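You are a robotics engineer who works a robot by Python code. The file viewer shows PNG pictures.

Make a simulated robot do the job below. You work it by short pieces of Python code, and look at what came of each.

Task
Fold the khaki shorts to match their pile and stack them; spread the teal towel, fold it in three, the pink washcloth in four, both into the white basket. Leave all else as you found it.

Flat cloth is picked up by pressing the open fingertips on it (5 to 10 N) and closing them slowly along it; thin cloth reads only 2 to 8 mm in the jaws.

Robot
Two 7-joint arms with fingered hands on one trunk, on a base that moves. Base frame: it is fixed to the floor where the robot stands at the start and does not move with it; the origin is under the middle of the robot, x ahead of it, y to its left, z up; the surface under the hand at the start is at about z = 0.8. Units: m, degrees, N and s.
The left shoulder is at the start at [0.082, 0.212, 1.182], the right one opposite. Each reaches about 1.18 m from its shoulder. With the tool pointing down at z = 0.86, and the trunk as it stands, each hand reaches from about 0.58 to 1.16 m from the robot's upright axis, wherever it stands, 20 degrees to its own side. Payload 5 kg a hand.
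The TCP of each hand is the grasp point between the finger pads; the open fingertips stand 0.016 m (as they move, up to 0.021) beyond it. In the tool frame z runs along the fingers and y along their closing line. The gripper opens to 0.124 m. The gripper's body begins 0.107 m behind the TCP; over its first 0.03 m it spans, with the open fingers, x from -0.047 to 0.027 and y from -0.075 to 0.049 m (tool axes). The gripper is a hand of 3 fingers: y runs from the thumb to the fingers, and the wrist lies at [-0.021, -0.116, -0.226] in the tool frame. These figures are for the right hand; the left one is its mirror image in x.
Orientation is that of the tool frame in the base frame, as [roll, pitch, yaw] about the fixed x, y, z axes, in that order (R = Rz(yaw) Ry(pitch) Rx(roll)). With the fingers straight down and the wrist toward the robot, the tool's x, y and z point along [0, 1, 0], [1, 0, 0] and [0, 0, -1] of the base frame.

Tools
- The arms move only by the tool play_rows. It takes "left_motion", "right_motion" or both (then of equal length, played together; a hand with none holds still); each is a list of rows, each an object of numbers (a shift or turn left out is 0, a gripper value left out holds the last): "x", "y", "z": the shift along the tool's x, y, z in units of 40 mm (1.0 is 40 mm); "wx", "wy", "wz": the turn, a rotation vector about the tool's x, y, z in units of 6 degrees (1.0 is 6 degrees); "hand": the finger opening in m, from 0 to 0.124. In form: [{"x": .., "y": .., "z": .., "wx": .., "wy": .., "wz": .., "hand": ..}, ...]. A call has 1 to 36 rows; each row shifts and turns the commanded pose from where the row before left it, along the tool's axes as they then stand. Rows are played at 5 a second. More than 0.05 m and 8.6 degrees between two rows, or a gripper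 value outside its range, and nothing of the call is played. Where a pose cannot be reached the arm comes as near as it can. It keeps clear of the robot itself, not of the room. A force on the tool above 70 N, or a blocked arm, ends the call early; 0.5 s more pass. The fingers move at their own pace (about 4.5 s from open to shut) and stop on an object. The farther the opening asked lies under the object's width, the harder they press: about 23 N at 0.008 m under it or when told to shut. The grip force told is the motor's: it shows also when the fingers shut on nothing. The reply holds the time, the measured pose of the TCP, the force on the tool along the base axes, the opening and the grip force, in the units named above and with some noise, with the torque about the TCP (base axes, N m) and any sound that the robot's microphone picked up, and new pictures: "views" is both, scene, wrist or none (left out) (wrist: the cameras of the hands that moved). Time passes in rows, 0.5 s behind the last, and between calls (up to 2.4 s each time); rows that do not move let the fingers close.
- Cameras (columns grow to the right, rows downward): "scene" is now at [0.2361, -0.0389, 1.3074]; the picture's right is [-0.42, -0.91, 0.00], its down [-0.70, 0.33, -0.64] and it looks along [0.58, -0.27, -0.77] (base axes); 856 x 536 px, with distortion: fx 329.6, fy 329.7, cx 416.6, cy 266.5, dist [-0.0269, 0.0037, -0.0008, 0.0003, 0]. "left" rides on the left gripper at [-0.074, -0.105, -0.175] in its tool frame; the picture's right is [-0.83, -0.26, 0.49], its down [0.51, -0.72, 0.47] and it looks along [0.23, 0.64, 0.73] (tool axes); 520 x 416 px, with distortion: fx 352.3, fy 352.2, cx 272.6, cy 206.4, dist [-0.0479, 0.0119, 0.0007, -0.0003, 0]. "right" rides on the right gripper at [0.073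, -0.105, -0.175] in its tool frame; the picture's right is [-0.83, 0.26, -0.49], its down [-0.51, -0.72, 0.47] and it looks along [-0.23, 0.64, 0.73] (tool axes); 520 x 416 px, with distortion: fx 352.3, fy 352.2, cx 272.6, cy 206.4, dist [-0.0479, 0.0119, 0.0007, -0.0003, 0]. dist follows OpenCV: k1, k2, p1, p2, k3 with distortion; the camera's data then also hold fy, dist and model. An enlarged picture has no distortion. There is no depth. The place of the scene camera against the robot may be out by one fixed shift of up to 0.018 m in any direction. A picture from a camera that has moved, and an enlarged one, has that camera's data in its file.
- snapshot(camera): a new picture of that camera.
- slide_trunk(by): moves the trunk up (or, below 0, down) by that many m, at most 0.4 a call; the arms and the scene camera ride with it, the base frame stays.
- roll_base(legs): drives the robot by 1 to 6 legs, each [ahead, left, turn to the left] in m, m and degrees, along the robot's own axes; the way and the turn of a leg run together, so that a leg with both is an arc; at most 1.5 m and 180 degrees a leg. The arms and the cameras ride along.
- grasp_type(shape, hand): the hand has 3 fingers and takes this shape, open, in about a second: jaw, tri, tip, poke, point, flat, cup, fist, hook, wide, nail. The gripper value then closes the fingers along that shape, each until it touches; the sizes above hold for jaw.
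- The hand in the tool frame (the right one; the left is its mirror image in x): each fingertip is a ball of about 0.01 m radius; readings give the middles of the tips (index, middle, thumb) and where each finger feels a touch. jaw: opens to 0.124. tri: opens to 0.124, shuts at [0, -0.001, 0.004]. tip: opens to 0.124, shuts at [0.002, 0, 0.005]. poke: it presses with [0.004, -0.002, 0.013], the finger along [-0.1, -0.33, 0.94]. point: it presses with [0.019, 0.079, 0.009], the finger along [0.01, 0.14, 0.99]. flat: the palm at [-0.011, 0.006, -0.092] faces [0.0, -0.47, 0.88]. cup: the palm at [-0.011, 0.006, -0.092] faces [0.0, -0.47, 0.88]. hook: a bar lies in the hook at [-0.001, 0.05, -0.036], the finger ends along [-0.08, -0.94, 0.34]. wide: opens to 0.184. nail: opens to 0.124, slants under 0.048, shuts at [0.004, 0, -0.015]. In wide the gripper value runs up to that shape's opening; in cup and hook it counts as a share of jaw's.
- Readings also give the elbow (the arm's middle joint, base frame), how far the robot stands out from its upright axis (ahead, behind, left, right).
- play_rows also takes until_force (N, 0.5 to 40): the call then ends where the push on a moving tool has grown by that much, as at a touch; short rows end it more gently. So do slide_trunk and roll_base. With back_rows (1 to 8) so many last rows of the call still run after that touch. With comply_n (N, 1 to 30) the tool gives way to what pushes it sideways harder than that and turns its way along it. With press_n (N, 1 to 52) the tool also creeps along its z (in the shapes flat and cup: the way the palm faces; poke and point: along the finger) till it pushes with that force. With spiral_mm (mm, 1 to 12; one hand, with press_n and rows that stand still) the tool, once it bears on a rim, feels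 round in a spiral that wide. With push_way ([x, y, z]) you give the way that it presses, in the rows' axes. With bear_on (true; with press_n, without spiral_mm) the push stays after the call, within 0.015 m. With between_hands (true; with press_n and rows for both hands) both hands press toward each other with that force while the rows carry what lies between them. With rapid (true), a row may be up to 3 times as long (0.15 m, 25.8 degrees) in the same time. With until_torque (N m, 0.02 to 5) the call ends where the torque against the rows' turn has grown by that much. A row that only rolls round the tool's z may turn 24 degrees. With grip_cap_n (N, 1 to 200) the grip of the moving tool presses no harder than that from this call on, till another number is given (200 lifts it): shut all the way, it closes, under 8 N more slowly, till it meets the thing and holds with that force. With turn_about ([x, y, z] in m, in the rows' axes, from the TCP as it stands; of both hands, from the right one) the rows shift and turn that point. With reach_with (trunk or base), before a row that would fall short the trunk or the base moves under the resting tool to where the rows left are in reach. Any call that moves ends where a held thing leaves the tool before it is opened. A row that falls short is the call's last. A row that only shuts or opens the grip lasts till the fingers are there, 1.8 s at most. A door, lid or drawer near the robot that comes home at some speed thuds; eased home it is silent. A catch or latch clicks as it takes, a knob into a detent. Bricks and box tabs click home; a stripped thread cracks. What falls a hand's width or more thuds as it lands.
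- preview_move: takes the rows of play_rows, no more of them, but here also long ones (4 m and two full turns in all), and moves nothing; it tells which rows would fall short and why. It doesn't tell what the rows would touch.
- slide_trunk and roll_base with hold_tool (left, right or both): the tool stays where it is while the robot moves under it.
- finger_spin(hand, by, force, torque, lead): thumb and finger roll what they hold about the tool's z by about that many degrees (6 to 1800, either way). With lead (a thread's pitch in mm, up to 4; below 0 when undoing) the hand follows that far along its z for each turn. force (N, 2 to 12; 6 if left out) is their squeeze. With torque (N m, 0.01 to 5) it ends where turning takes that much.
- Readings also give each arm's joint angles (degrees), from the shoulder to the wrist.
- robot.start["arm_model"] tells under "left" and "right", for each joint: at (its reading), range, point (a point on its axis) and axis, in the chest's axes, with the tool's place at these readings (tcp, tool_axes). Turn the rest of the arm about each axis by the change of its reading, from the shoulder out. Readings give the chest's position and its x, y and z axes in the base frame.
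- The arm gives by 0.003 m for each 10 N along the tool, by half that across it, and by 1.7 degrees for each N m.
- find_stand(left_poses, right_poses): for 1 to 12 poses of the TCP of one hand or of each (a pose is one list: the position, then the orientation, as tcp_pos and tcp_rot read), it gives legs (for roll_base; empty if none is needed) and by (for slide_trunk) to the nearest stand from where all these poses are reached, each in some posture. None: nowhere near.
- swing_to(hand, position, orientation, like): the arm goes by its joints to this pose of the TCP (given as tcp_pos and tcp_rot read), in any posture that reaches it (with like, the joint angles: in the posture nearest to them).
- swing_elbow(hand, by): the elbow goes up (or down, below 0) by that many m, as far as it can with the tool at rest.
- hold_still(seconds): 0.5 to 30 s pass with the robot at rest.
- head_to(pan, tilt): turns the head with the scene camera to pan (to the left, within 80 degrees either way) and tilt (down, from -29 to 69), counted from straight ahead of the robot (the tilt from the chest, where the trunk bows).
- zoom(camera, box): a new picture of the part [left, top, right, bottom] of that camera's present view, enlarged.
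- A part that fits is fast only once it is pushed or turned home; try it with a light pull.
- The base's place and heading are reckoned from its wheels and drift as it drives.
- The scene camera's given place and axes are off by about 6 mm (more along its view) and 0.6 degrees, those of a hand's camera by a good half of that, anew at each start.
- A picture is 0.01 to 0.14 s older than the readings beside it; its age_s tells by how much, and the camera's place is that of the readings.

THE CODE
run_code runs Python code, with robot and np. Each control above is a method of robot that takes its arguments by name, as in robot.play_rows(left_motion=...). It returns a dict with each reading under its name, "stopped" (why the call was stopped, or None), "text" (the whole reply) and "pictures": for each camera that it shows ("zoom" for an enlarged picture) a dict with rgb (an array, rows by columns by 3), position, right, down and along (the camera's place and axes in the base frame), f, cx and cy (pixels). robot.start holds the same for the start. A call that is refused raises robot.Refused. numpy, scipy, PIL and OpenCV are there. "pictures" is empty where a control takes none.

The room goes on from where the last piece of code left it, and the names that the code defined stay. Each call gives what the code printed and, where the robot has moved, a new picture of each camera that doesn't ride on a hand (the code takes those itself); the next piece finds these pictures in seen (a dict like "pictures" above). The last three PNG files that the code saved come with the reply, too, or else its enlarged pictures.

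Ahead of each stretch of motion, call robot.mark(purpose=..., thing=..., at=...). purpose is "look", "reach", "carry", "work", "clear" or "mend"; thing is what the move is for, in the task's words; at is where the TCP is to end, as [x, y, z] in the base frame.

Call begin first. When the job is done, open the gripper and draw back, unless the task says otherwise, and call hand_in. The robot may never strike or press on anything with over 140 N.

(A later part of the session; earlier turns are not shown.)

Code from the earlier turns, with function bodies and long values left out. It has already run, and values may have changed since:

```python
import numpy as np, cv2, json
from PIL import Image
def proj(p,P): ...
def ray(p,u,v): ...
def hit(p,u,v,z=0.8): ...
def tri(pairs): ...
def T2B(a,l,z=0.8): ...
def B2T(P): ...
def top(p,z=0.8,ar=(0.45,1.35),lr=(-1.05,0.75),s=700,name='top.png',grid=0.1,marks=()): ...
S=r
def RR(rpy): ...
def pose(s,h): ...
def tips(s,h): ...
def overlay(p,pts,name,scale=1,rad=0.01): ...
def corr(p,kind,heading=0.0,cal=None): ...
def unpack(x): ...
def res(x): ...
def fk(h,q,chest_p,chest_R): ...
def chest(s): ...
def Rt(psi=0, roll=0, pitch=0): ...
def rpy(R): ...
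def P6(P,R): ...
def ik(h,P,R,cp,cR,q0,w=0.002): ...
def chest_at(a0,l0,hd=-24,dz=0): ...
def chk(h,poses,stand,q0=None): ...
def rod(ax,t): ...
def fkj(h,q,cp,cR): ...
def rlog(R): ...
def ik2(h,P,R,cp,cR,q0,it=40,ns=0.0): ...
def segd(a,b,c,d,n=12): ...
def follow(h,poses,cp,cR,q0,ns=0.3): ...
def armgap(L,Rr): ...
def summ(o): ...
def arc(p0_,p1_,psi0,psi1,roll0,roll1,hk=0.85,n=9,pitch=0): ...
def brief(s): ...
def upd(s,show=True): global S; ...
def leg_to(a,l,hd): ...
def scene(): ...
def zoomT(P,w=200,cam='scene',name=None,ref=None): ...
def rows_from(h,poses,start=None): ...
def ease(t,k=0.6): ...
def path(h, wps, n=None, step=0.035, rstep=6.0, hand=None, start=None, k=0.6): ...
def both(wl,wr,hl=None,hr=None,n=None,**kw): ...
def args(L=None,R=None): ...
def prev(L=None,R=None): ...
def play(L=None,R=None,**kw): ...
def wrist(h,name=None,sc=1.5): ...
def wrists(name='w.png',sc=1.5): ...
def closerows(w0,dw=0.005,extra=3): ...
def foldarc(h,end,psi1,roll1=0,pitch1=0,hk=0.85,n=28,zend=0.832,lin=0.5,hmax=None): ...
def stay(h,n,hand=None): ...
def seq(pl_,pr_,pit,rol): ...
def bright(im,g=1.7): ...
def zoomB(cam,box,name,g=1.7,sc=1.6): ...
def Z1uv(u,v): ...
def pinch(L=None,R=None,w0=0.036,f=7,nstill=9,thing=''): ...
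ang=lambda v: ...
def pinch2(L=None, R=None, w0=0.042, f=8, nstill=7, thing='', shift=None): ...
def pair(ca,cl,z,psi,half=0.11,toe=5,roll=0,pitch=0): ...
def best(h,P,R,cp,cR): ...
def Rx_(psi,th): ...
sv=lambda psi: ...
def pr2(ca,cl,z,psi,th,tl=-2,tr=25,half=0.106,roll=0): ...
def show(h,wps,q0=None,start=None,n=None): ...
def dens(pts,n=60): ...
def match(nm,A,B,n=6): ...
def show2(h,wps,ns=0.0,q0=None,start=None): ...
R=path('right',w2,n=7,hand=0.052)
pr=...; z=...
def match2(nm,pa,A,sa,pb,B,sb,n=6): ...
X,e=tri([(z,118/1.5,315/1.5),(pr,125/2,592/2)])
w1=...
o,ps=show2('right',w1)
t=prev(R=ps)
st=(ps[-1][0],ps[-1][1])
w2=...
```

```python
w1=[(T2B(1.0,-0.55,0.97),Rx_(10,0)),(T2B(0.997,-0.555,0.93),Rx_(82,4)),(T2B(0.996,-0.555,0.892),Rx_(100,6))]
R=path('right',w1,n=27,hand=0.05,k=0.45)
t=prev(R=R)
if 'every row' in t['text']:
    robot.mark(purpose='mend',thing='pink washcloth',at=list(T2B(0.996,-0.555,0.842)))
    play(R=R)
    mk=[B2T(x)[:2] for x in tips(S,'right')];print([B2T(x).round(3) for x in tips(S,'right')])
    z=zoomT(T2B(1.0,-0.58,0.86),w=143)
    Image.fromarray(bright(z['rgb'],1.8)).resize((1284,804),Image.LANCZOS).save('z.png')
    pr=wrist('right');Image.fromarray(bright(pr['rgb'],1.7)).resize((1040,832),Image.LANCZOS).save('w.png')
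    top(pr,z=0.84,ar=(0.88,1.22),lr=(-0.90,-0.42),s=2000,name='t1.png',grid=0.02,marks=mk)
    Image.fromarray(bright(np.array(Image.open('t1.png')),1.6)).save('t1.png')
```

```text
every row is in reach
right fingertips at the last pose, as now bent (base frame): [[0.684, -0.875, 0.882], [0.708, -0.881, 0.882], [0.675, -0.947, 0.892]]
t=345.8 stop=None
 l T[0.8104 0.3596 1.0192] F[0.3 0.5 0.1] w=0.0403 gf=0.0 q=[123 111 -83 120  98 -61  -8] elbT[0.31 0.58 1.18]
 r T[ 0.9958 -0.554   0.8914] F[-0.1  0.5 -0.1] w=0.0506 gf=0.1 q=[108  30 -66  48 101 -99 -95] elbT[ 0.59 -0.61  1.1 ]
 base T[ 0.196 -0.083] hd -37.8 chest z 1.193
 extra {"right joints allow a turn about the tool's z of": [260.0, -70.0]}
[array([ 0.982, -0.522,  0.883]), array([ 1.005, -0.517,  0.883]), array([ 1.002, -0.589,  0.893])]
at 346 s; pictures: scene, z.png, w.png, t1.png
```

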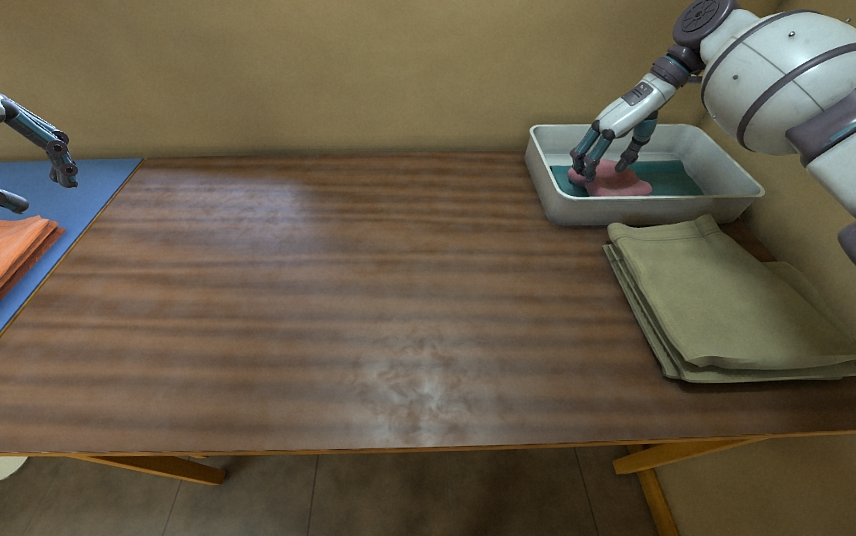

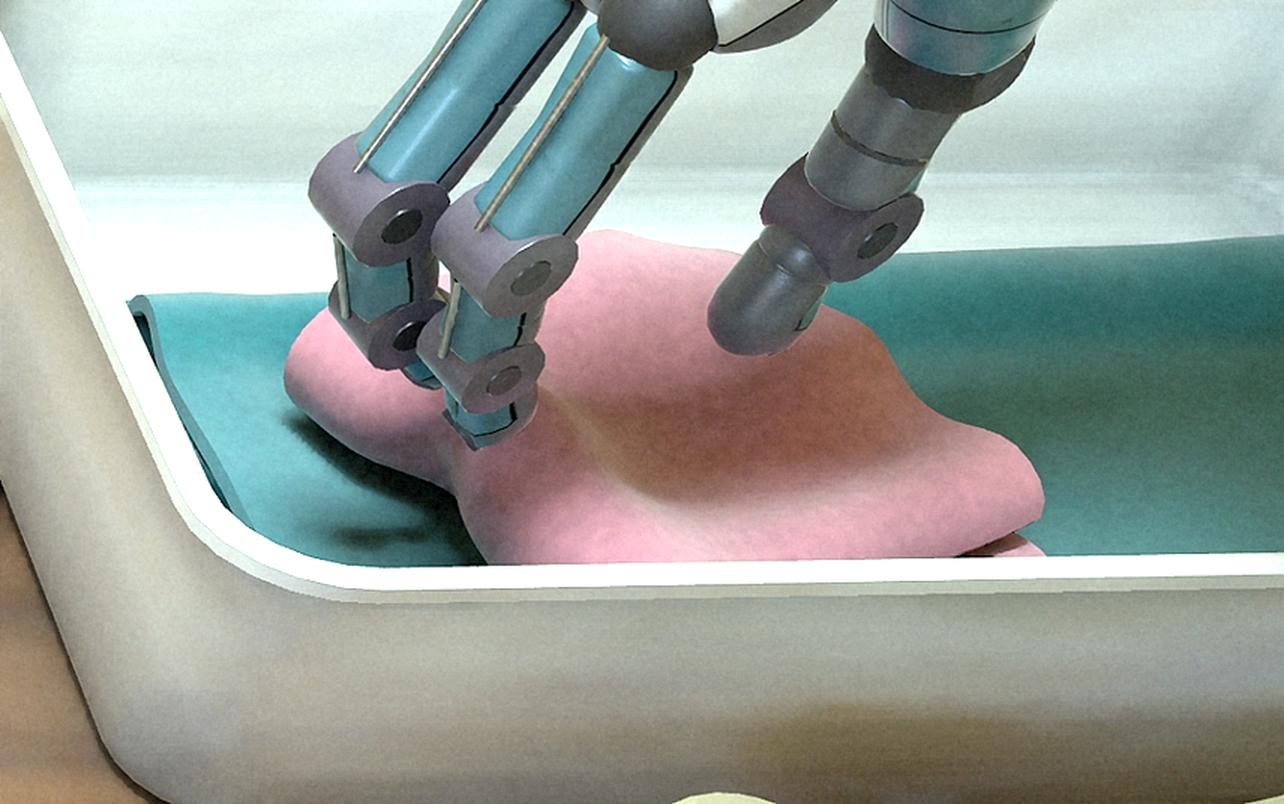

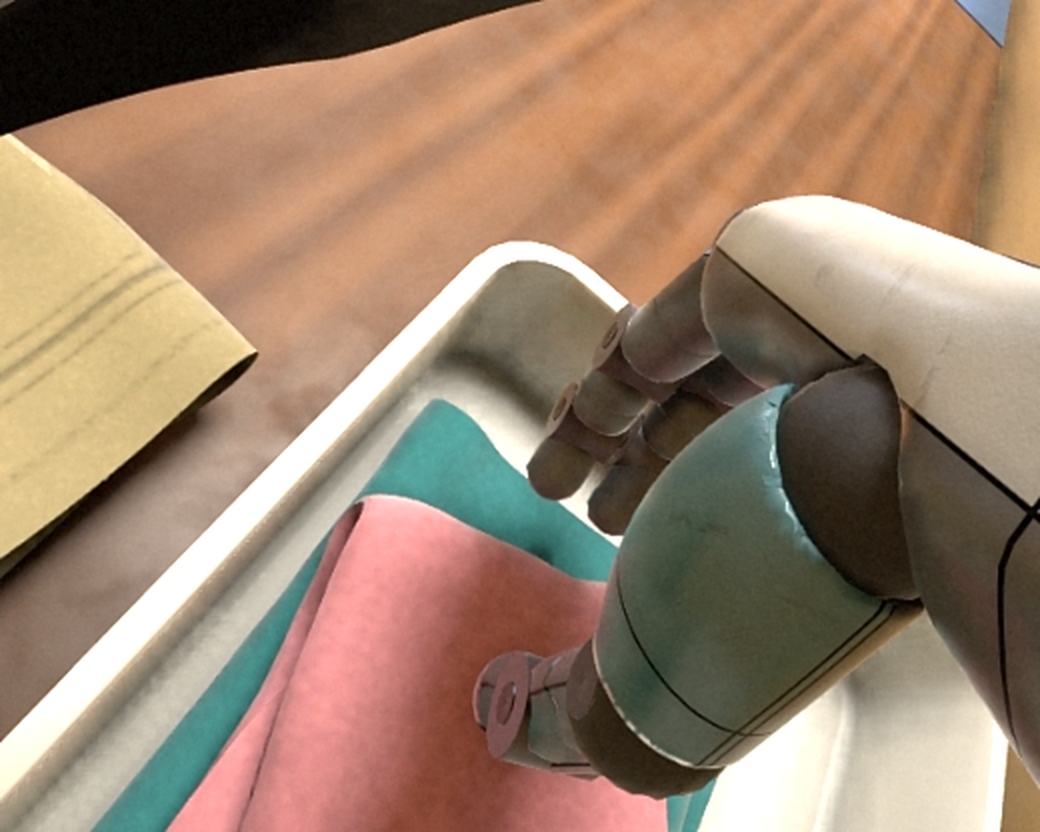

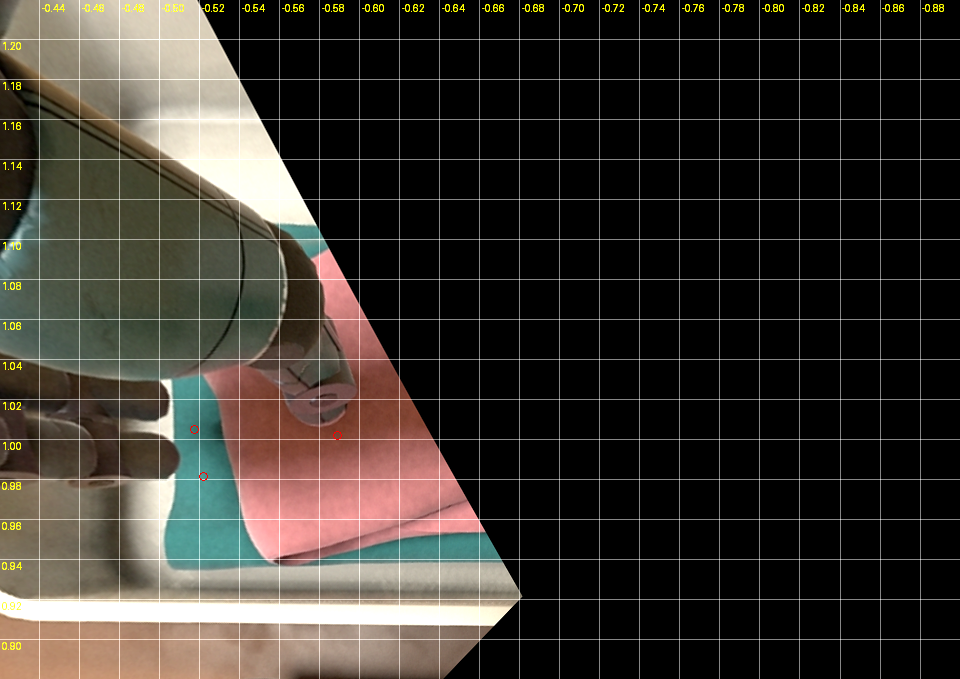

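```python
Rq=Rx_(100,6)
R=path('right',[(T2B(0.997,-0.5535,0.851),Rq)],n=5,hand=0.05)
R=R+[R[-1]]*6
play(R=R,press_n=4.5)
print([B2T(x).round(3) for x in tips(S,'right')])
z=zoomT(T2B(1.0,-0.58,0.86),w=143)
Image.fromarray(bright(z['rgb'],1.8)).resize((1284,804),Image.LANCZOS).save('z.png')
pr=wrist('right');Image.fromarray(bright(pr['rgb'],1.7)).resize((1040,832),Image.LANCZOS).save('w.png')
```

```text
t=348.2 stop=None
 l T[0.81   0.3599 1.0193] F[0.2 0.4 0. ] w=0.0403 gf=0.0 q=[123 111 -83 120  98 -61  -8] elbT[0.3  0.58 1.18]
 r T[ 0.9964 -0.5548  0.8408] F[-0.7  1.4  3.6] w=0.0494 gf=0.0 q=[105  28 -66  45  99 -97 -98] elbT[ 0.59 -0.61  1.08]
 base T[ 0.196 -0.083] hd -37.8 chest z 1.193
 extra {'left_mean force': [0.51, 0.24, 0.09], 'right_mean force': [0.06, 1.11, 2.79], "right joints allow a turn about the tool's z of": [260.0, -70.0]}
[array([ 0.982, -0.523,  0.833]), array([ 1.006, -0.518,  0.832]), array([ 1.003, -0.591,  0.842])]
at 348 s; pictures: scene, z.png, w.png
```

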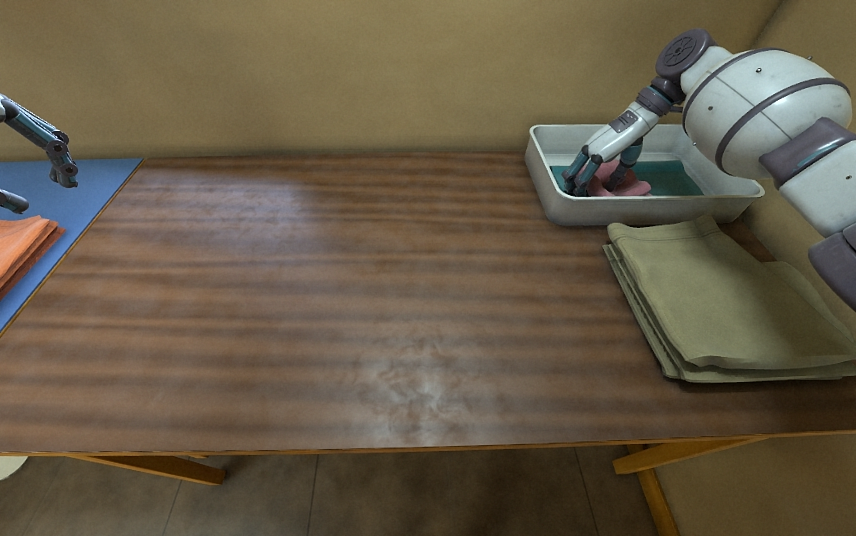

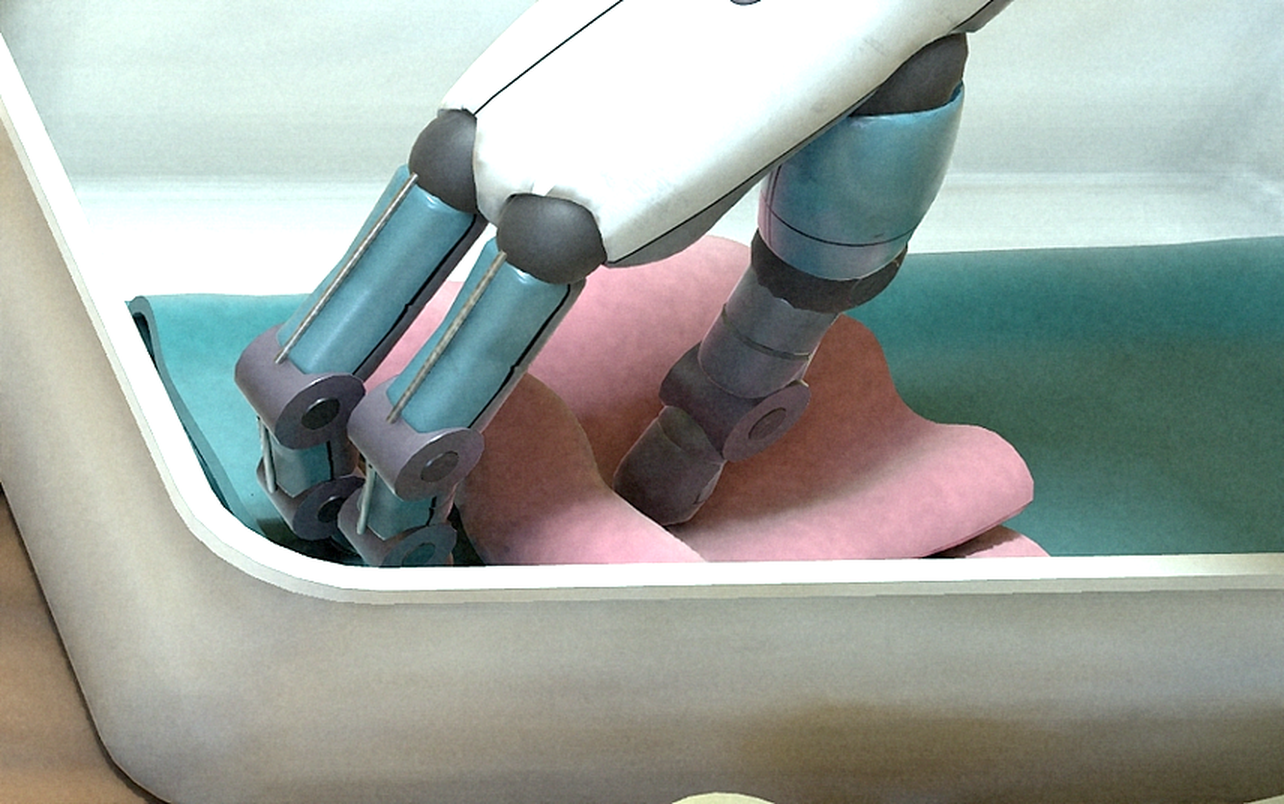

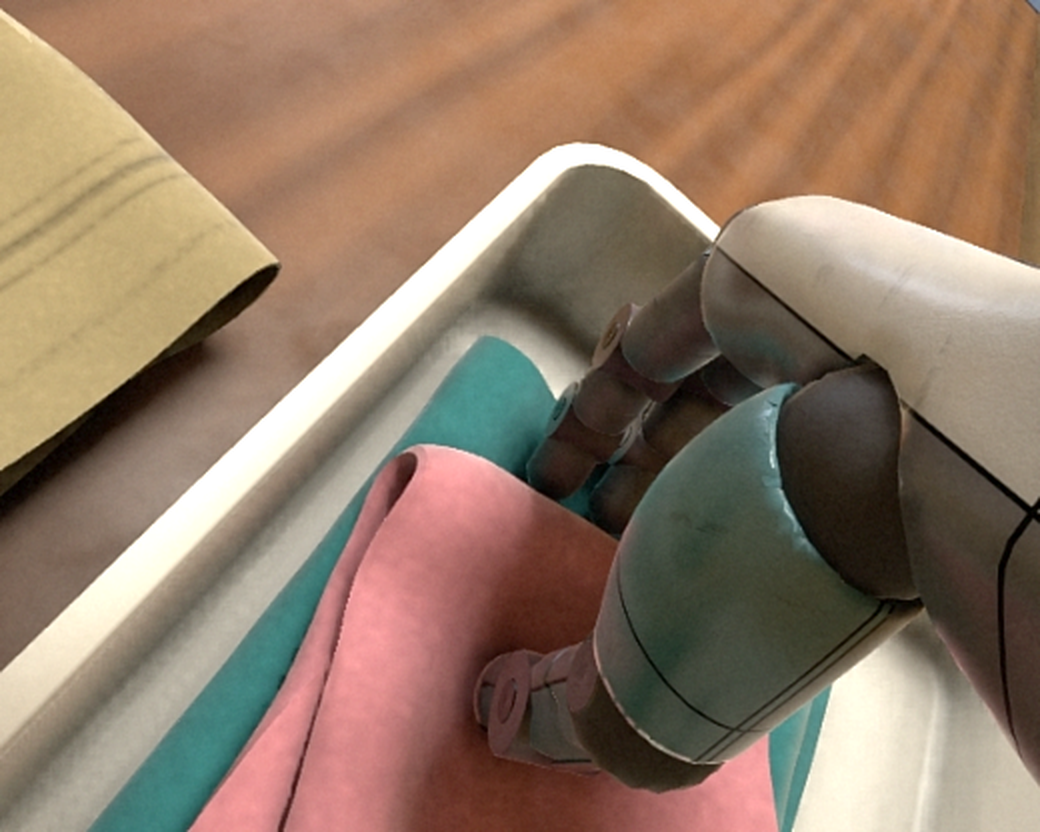

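```python
cr=closerows(0.05,extra=2);n=len(cr)-4
dv=-Rq[:,1].copy();dv[2]=0;dv*=0.017/np.linalg.norm(dv)
d=pose(S,'right')[1].T@dv/n/0.04
for r_ in cr[:n]: r_.update(x=float(d[0]),y=float(d[1]),z=float(d[2]))
upd(robot.play_rows(right_motion=cr,press_n=4.5))
print([B2T(x).round(3) for x in tips(S,'right')])
z=zoomT(T2B(1.0,-0.58,0.86),w=143)
Image.fromarray(bright(z['rgb'],1.8)).resize((1284,804),Image.LANCZOS).save('z.png')
pr=wrist('right');Image.fromarray(bright(pr['rgb'],1.7)).resize((1040,832),Image.LANCZOS).save('w.png')
```

```text
t=351.1 stop=None
 l T[0.8097 0.3601 1.0193] F[0.4 0.4 0.1] w=0.0403 gf=0.1 q=[123 111 -83 120  98 -61  -8] elbT[0.3  0.58 1.18]
 r T[ 0.9991 -0.5704  0.8435] F[-0.2  2.2  5.4] w=0.0137 gf=22.9 q=[ 106   28  -65   42   99  -98 -100] elbT[ 0.6  -0.6   1.08]
 base T[ 0.196 -0.083] hd -37.8 chest z 1.194
 extra {'left_mean force': [0.53, 0.28, 0.06], 'right_mean force': [0.55, 2.21, 5.62], "right joints allow a turn about the tool's z of": [260.0, -30.0]}
[array([ 0.988, -0.558,  0.838]), array([ 1.012, -0.553,  0.838]), array([ 1.   , -0.583,  0.843])]
at 351 s; pictures: scene, z.png, w.png
```

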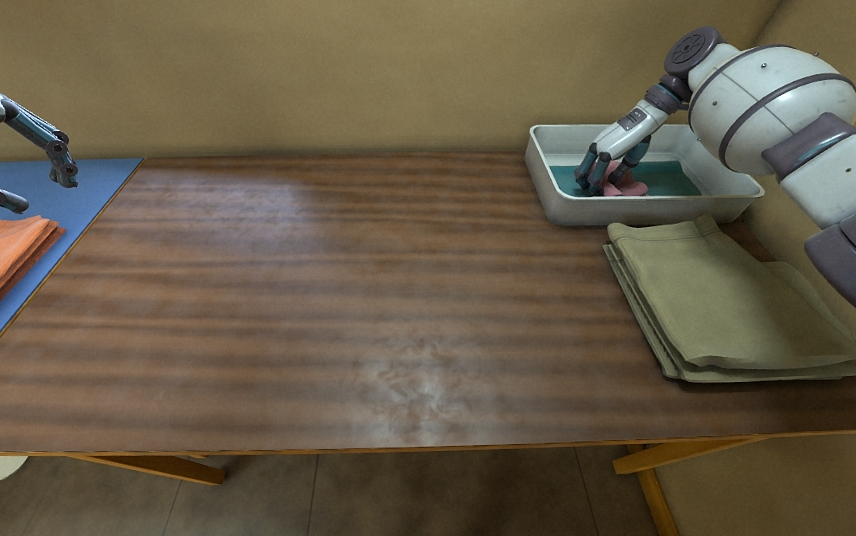

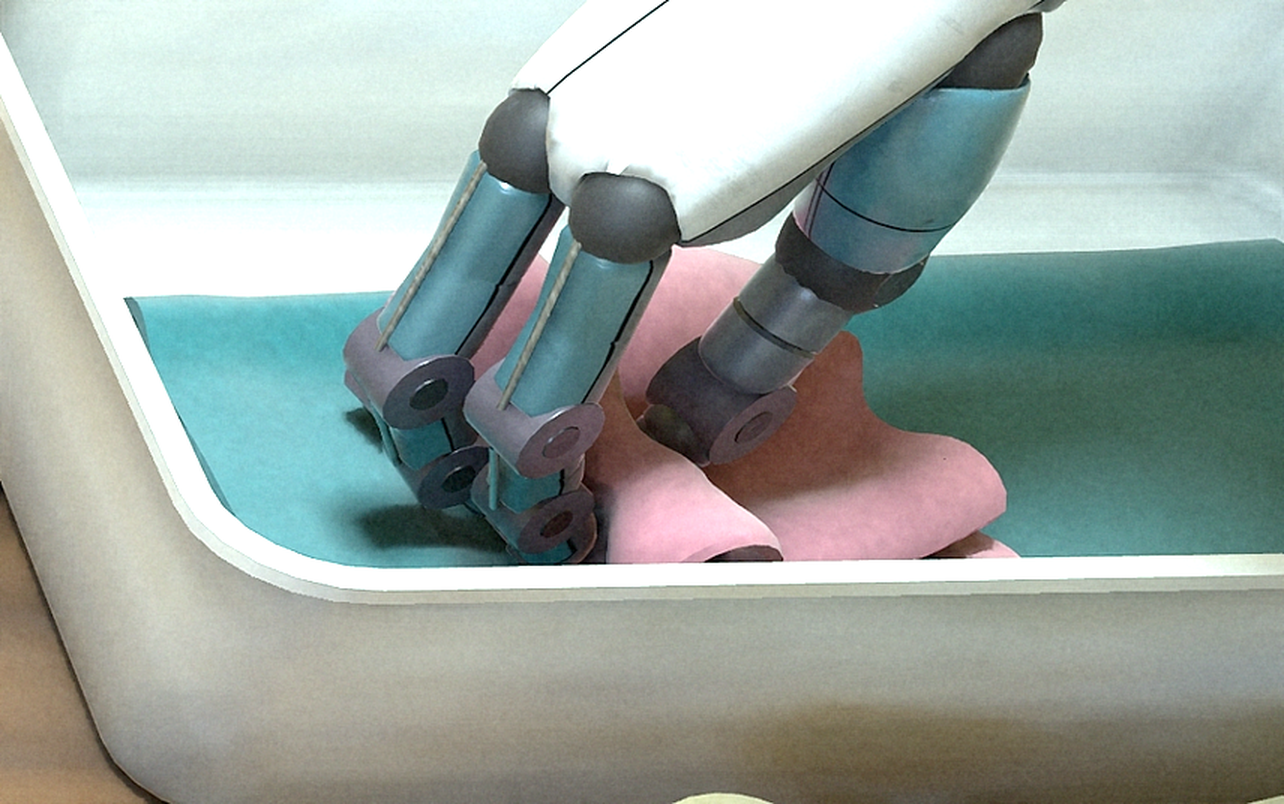

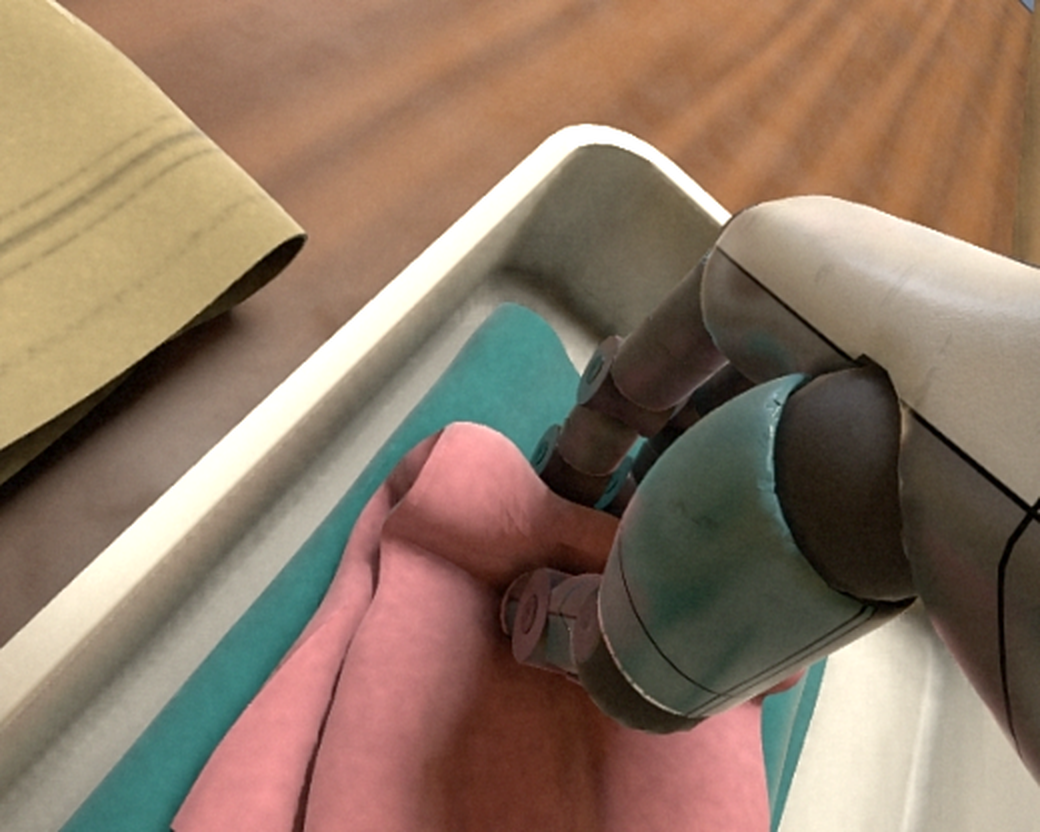

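```python
w2=[(T2B(0.998,-0.585,0.885),Rx_(98,5)),(T2B(0.992,-0.625,0.96),Rx_(90,2)),(T2B(0.99,-0.66,1.0),Rx_(80,0))]
o,ps=show2('right',w2)
R=path('right',w2,n=10)
t=prev(R=R)
if 'every row' in t['text']:
    robot.mark(purpose='mend',thing='pink washcloth',at=list(w2[-1][0]))
    play(R=R)
    z=zoomT(T2B(0.99,-0.66,0.93),w=170)
    Image.fromarray(bright(z['rgb'],1.8)).resize((1284,804),Image.LANCZOS).save('z.png')
    pr=wrist('right');Image.fromarray(bright(pr['rgb'],1.7)).resize((1040,832),Image.LANCZOS).save('w.png')
```

```text
right [ 0.999 -0.575  0.859] e 0.0002 0.01 [ 107   28  -65   42  100  -98 -100] m 17 elb [ 0.6  -0.61  1.09] wr [ 1.03 -0.66  1.09]
right [ 0.993 -0.616  0.947] e 0.0000 0.00 [ 113   31  -65   40  104 -101  -94] m 14 elb [ 0.59 -0.63  1.13] wr [ 1.02 -0.72  1.18]
right [ 0.99 -0.66  1.  ] e 0.0001 0.04 [ 115   34  -62   37  105 -101  -87] m 14 elb [ 0.57 -0.64  1.16] wr [ 0.99 -0.78  1.23]
right [ 0.99 -0.66  1.  ] e 0.0001 0.04 [ 115   34  -62   37  105 -101  -87] m 14 elb [ 0.57 -0.64  1.16] wr [ 0.99 -0.78  1.23]
every row is in reach
right fingertips at the last pose, as now bent (base frame): [[0.637, -0.989, 0.993], [0.659, -1.002, 0.993], [0.629, -1.016, 0.995]]
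t=353.5 stop=None
 l T[0.8102 0.3594 1.0194] F[0.3 0.6 0. ] w=0.0403 gf=0.1 q=[123 111 -83 120  98 -61  -8] elbT[0.3  0.58 1.18]
 r T[ 0.9901 -0.6614  0.9977] F[-0.1  0.4 -0.7] w=0.0118 gf=23.1 q=[ 114   34  -59   38  102 -101  -86] elbT[ 0.57 -0.64  1.15]
 base T[ 0.196 -0.083] hd -37.8 chest z 1.194
 extra {"right joints allow a turn about the tool's z of": [240.0, -10.0]}
at 356 s; pictures: scene, z.png, w.png
```

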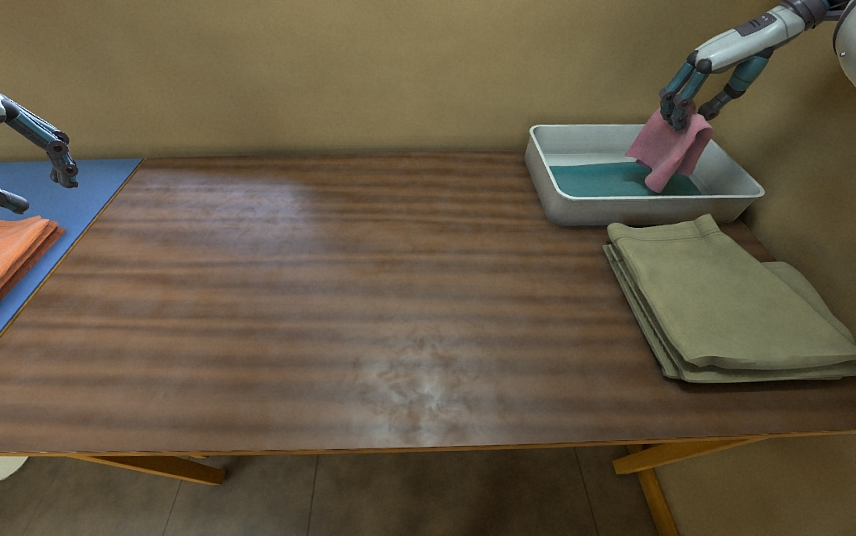

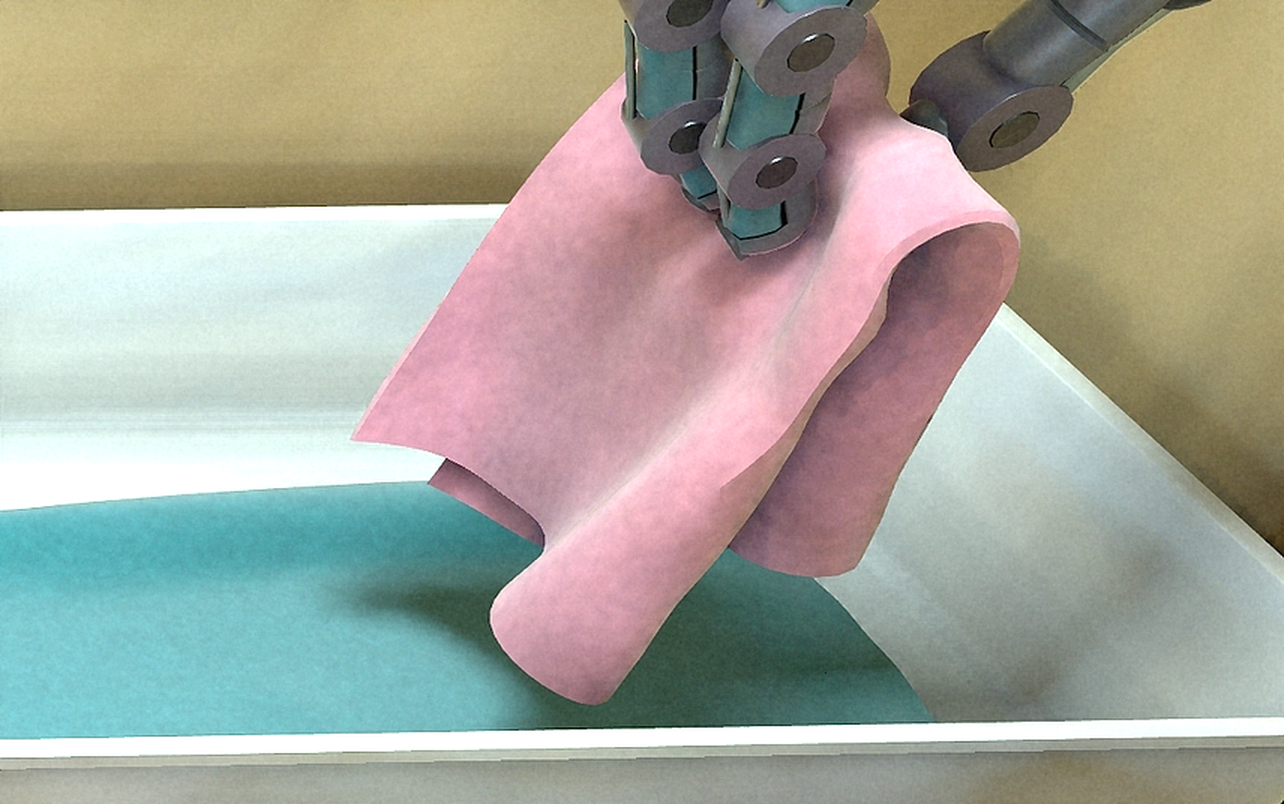

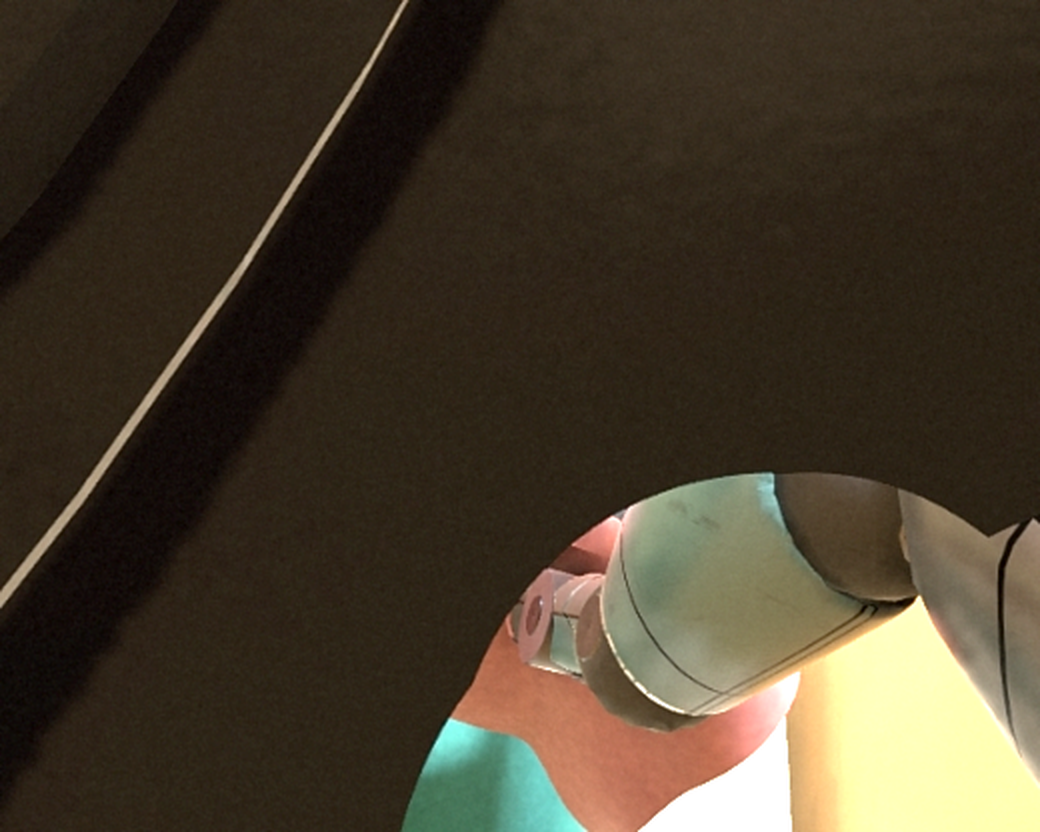

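```python
P0=pose(S,'right')[0]
def onsph(p,u,v,r):
    d=ray(p,u,v);o=p['position']-P0;b=o@d;c=o@o-r*r;D=b*b-c
    if D<0: return 'miss %.3f'%np.sqrt(o@o-b*b),(B2T(p['position']-b*d)-B2T(P0)).round(3)
    return [(B2T(p['position']+t*d)-B2T(P0)).round(3) for t in(-b-np.sqrt(D),-b+np.sqrt(D))]
for nm,(u,v),rs in (('F far corner',(353,438),(0.125,0.14)),('2nd far corner',(428,484),(0.125,0.14)),('F hem mid',(540,530),(0.11,0.125)),('F flute',(492,615),(0.125,0.14)),('F near corner',(605,703),(0.135,0.15)),('T near corner',(855,572),(0.11,0.125)),('T hem',(735,550),(0.10,0.115)),('near apex',(1000,215),(0.065,0.075))):
    for r_ in rs: print(nm,r_,onsph(z,u/1.5,v/1.5,r_))
zr=zoomB('right',[200,256,400,416],'zr.png',g=1.5,sc=2)
```

```text
F far corner 0.125 [array([-0.04 ,  0.109, -0.046]), array([ 0.052,  0.037, -0.107])]
F far corner 0.14 [array([-0.057,  0.123, -0.034]), array([ 0.07 ,  0.023, -0.119])]
2nd far corner 0.125 [array([-0.06 ,  0.099, -0.046]), array([ 0.042,  0.014, -0.117])]
2nd far corner 0.14 [array([-0.076,  0.112, -0.035]), array([ 0.057,  0.001, -0.128])]
F hem mid 0.11 [array([-0.066,  0.068, -0.056]), array([ 0.008,  0.   , -0.11 ])]
F hem mid 0.125 [array([-0.083,  0.083, -0.044]), array([ 0.024, -0.015, -0.122])]
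F flute 0.125 [array([-0.068,  0.067, -0.081]), array([-0.014,  0.017, -0.123])]
F flute 0.14 [array([-0.089,  0.087, -0.064]), array([ 0.008, -0.002, -0.14 ])]
F near corner 0.135 [array([-0.089,  0.04 , -0.093]), array([-0.051,  0.002, -0.125])]
F near corner 0.15 [array([-0.114,  0.066, -0.072]), array([-0.026, -0.023, -0.146])]
T near corner 0.11 [array([-0.099,  0.012, -0.047]), array([-0.044, -0.049, -0.088])]
T near corner 0.125 [array([-0.116,  0.031, -0.033]), array([-0.026, -0.068, -0.102])]
T hem 0.1 [array([-0.08 ,  0.027, -0.053]), array([-0.027, -0.027, -0.092])]
T hem 0.115 [array([-0.098,  0.045, -0.04 ]), array([-0.01 , -0.045, -0.105])]
near apex 0.065 [array([-0.061,  0.003,  0.022]), array([ 0.004, -0.063, -0.014])]
near apex 0.075 [array([-0.069,  0.012,  0.027]), array([ 0.012, -0.072, -0.018])]
at 356 s; pictures: zr.png
```

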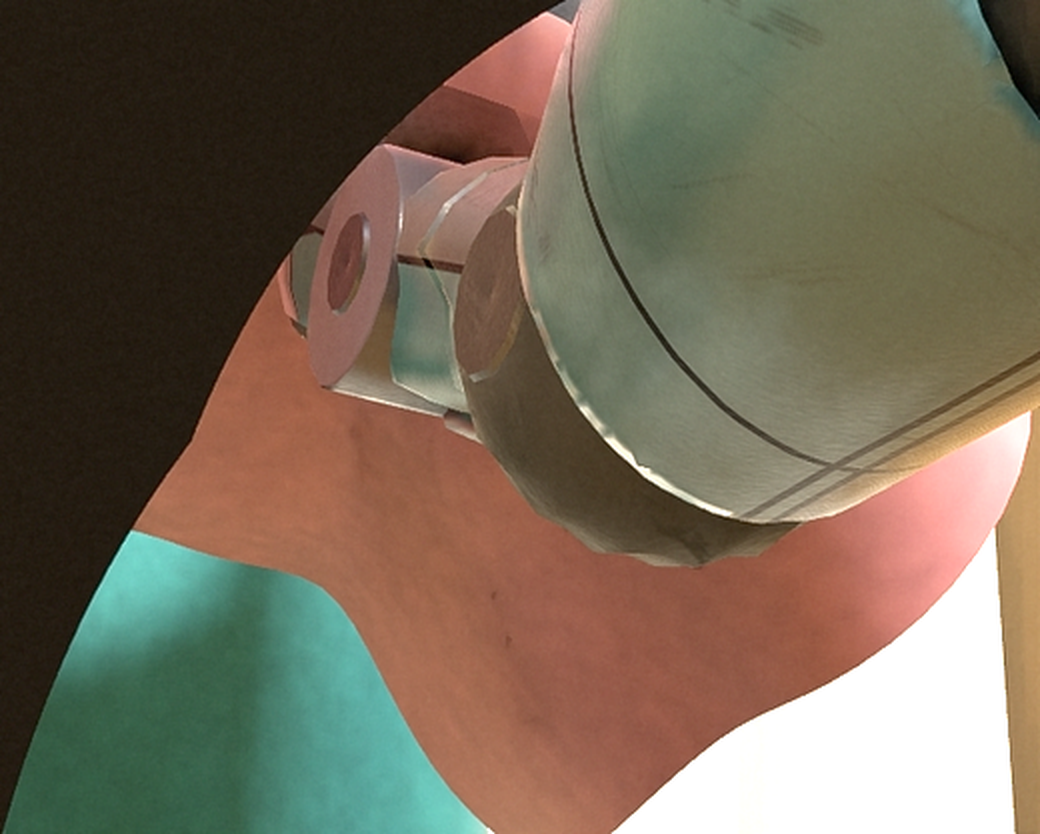

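```python
cp,cR=chest(S)
wA=[(T2B(1.0,-0.58,1.04),Rx_(25,0)),(T2B(1.02,-0.42,1.04),Rx_(-50,5)),(T2B(1.025,-0.365,0.985),Rx_(-80,12))]
o,ps=show2('right',wA);print()
wB=[(T2B(1.025,-0.44,0.955),Rx_(-84,14)),(T2B(1.025,-0.51,0.925),Rx_(-86,16)),(T2B(1.025,-0.57,0.885),Rx_(-88,18)),(T2B(1.025,-0.63,0.865),Rx_(-88,18)),(T2B(1.025,-0.68,0.853),Rx_(-88,18))]
o2,ps2=show2('right',wB,q0=o[-1]['q'],start=(ps[-1][0],ps[-1][1]))
t=prev(R=path('right',wA+wB,n=36))
```

```text
right [ 0.99  -0.659  1.   ] e 0.0000 0.00 [ 113   34  -58   40  101 -100  -83] m 15 elb [ 0.57 -0.65  1.15] wr [ 0.99 -0.78  1.23]
right [ 0.992 -0.646  1.011] e 0.0000 0.00 [110  37 -53  49  98 -95 -70] m 20 elb [ 0.55 -0.66  1.13] wr [ 0.97 -0.76  1.24]
right [ 0.994 -0.626  1.025] e 0.0000 0.00 [107  40 -49  60  93 -88 -51] m 27 elb [ 0.53 -0.68  1.11] wr [ 0.94 -0.73  1.25]
right [ 0.998 -0.599  1.037] e 0.0000 0.00 [104  43 -49  72  85 -81 -28] m 34 elb [ 0.51 -0.69  1.1 ] wr [ 0.92 -0.69  1.26]
right [ 1.002 -0.565  1.04 ] e 0.0000 0.00 [104  44 -51  82  73 -77  -1] m 38 elb [ 0.5 -0.7  1.1] wr [ 0.9  -0.62  1.27]
right [ 1.008 -0.521  1.04 ] e 0.0000 0.00 [106  42 -55  88  60 -82  28] m 33 elb [ 0.52 -0.69  1.1 ] wr [ 0.9  -0.54  1.27]
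right [ 1.014 -0.475  1.04 ] e 0.0000 0.00 [109  37 -61  90  51 -92  53] m 23 elb [ 0.55 -0.66  1.11] wr [ 0.91 -0.45  1.27]
right [ 1.019 -0.433  1.04 ] e 0.0000 0.00 [ 114   32  -69   88   50 -101   75] m 14 elb [ 0.59 -0.63  1.15] wr [ 0.93 -0.38  1.27]
right [ 1.022 -0.402  1.032] e 0.0000 0.00 [ 119   27  -76   83   56 -106   94] m 9 elb [ 0.61 -0.6   1.18] wr [ 0.96 -0.34  1.27]
right [ 1.024 -0.379  1.005] e 0.0000 0.00 [ 120   24  -80   80   61 -108  107] m 7 elb [ 0.63 -0.58  1.18] wr [ 0.98 -0.32  1.25]
right [ 1.025 -0.365  0.985] e 0.0001 0.02 [ 120   22  -82   77   65 -109  116] m 6 elb [ 0.64 -0.56  1.18] wr [ 0.99 -0.3   1.23]
right [ 1.025 -0.365  0.985] e 0.0001 0.02 [ 120   22  -82   77   65 -109  116] m 6 elb [ 0.64 -0.56  1.18] wr [ 0.99 -0.3   1.23]

right [ 1.025 -0.379  0.98 ] e 0.0002 0.02 [ 119   23  -82   77   64 -109  115] m 6 elb [ 0.63 -0.57  1.17] wr [ 0.99 -0.32  1.22]
right [ 1.025 -0.455  0.949] e 0.0000 0.00 [ 114   28  -77   75   61 -107  112] m 8 elb [ 0.61 -0.6   1.14] wr [ 1.  -0.4  1.2]
right [ 1.025 -0.554  0.894] e 0.0000 0.00 [ 107   32  -68   69   54 -104  103] m 11 elb [ 0.58 -0.63  1.09] wr [ 1.   -0.51  1.14]
right [ 1.025 -0.644  0.861] e 0.0000 0.00 [103  33 -62  61  49 -99  94] m 16 elb [ 0.56 -0.64  1.07] wr [ 1.   -0.6   1.11]
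right [ 1.025 -0.68   0.853] e 0.0000 0.00 [103  33 -61  56  48 -97  90] m 18 elb [ 0.56 -0.64  1.07] wr [ 1.   -0.64  1.1 ]
every row is in reach
right fingertips at the last pose, as now bent (base frame): [[0.664, -1.052, 0.844], [0.641, -1.045, 0.843], [0.665, -1.026, 0.854]]
at 356 s; pictures: scene
```

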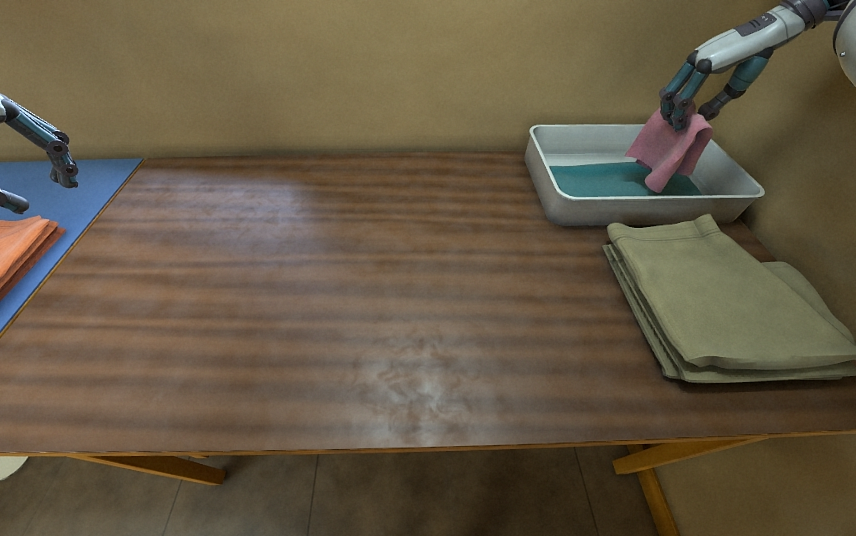

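```python
wA=[(T2B(1.0,-0.58,1.04),Rx_(25,0)),(T2B(1.02,-0.41,1.04),Rx_(-50,4)),(T2B(1.025,-0.37,0.972),Rx_(-80,10))]
R=path('right',wA,n=27,k=0.45)
t=prev(R=R)
if 'every row' in t['text']:
    robot.mark(purpose='mend',thing='pink washcloth',at=list(wA[-1][0]))
    play(R=R)
    z=zoomT(T2B(1.0,-0.39,0.91),w=170)
    Image.fromarray(bright(z['rgb'],1.6)).resize((1284,804),Image.LANCZOS).save('z.png')
    pr=wrist('right');Image.fromarray(bright(pr['rgb'],1.5)).resize((1040,832),Image.LANCZOS).save('w.png')
```

```text
every row is in reach
right fingertips at the last pose, as now bent (base frame): [[0.791, -0.768, 0.965], [0.767, -0.765, 0.965], [0.788, -0.742, 0.971]]
t=361.6 stop=None
 l T[0.8104 0.3596 1.0191] F[ 0.3  0.6 -0.1] w=0.0403 gf=0.0 q=[123 111 -84 120  98 -61  -8] elbT[0.31 0.58 1.18]
 r T[ 1.0252 -0.3691  0.971 ] F[-0.4  0.7 -0.9] w=0.0096 gf=23.1 q=[ 124   22  -90   77   68 -105  118] elbT[ 0.64 -0.56  1.2 ]
 base T[ 0.196 -0.083] hd -37.8 chest z 1.194
 extra {"right joints allow a turn about the tool's z of": [80.0, -210.0]}
at 363 s; pictures: scene, z.png, w.png
```

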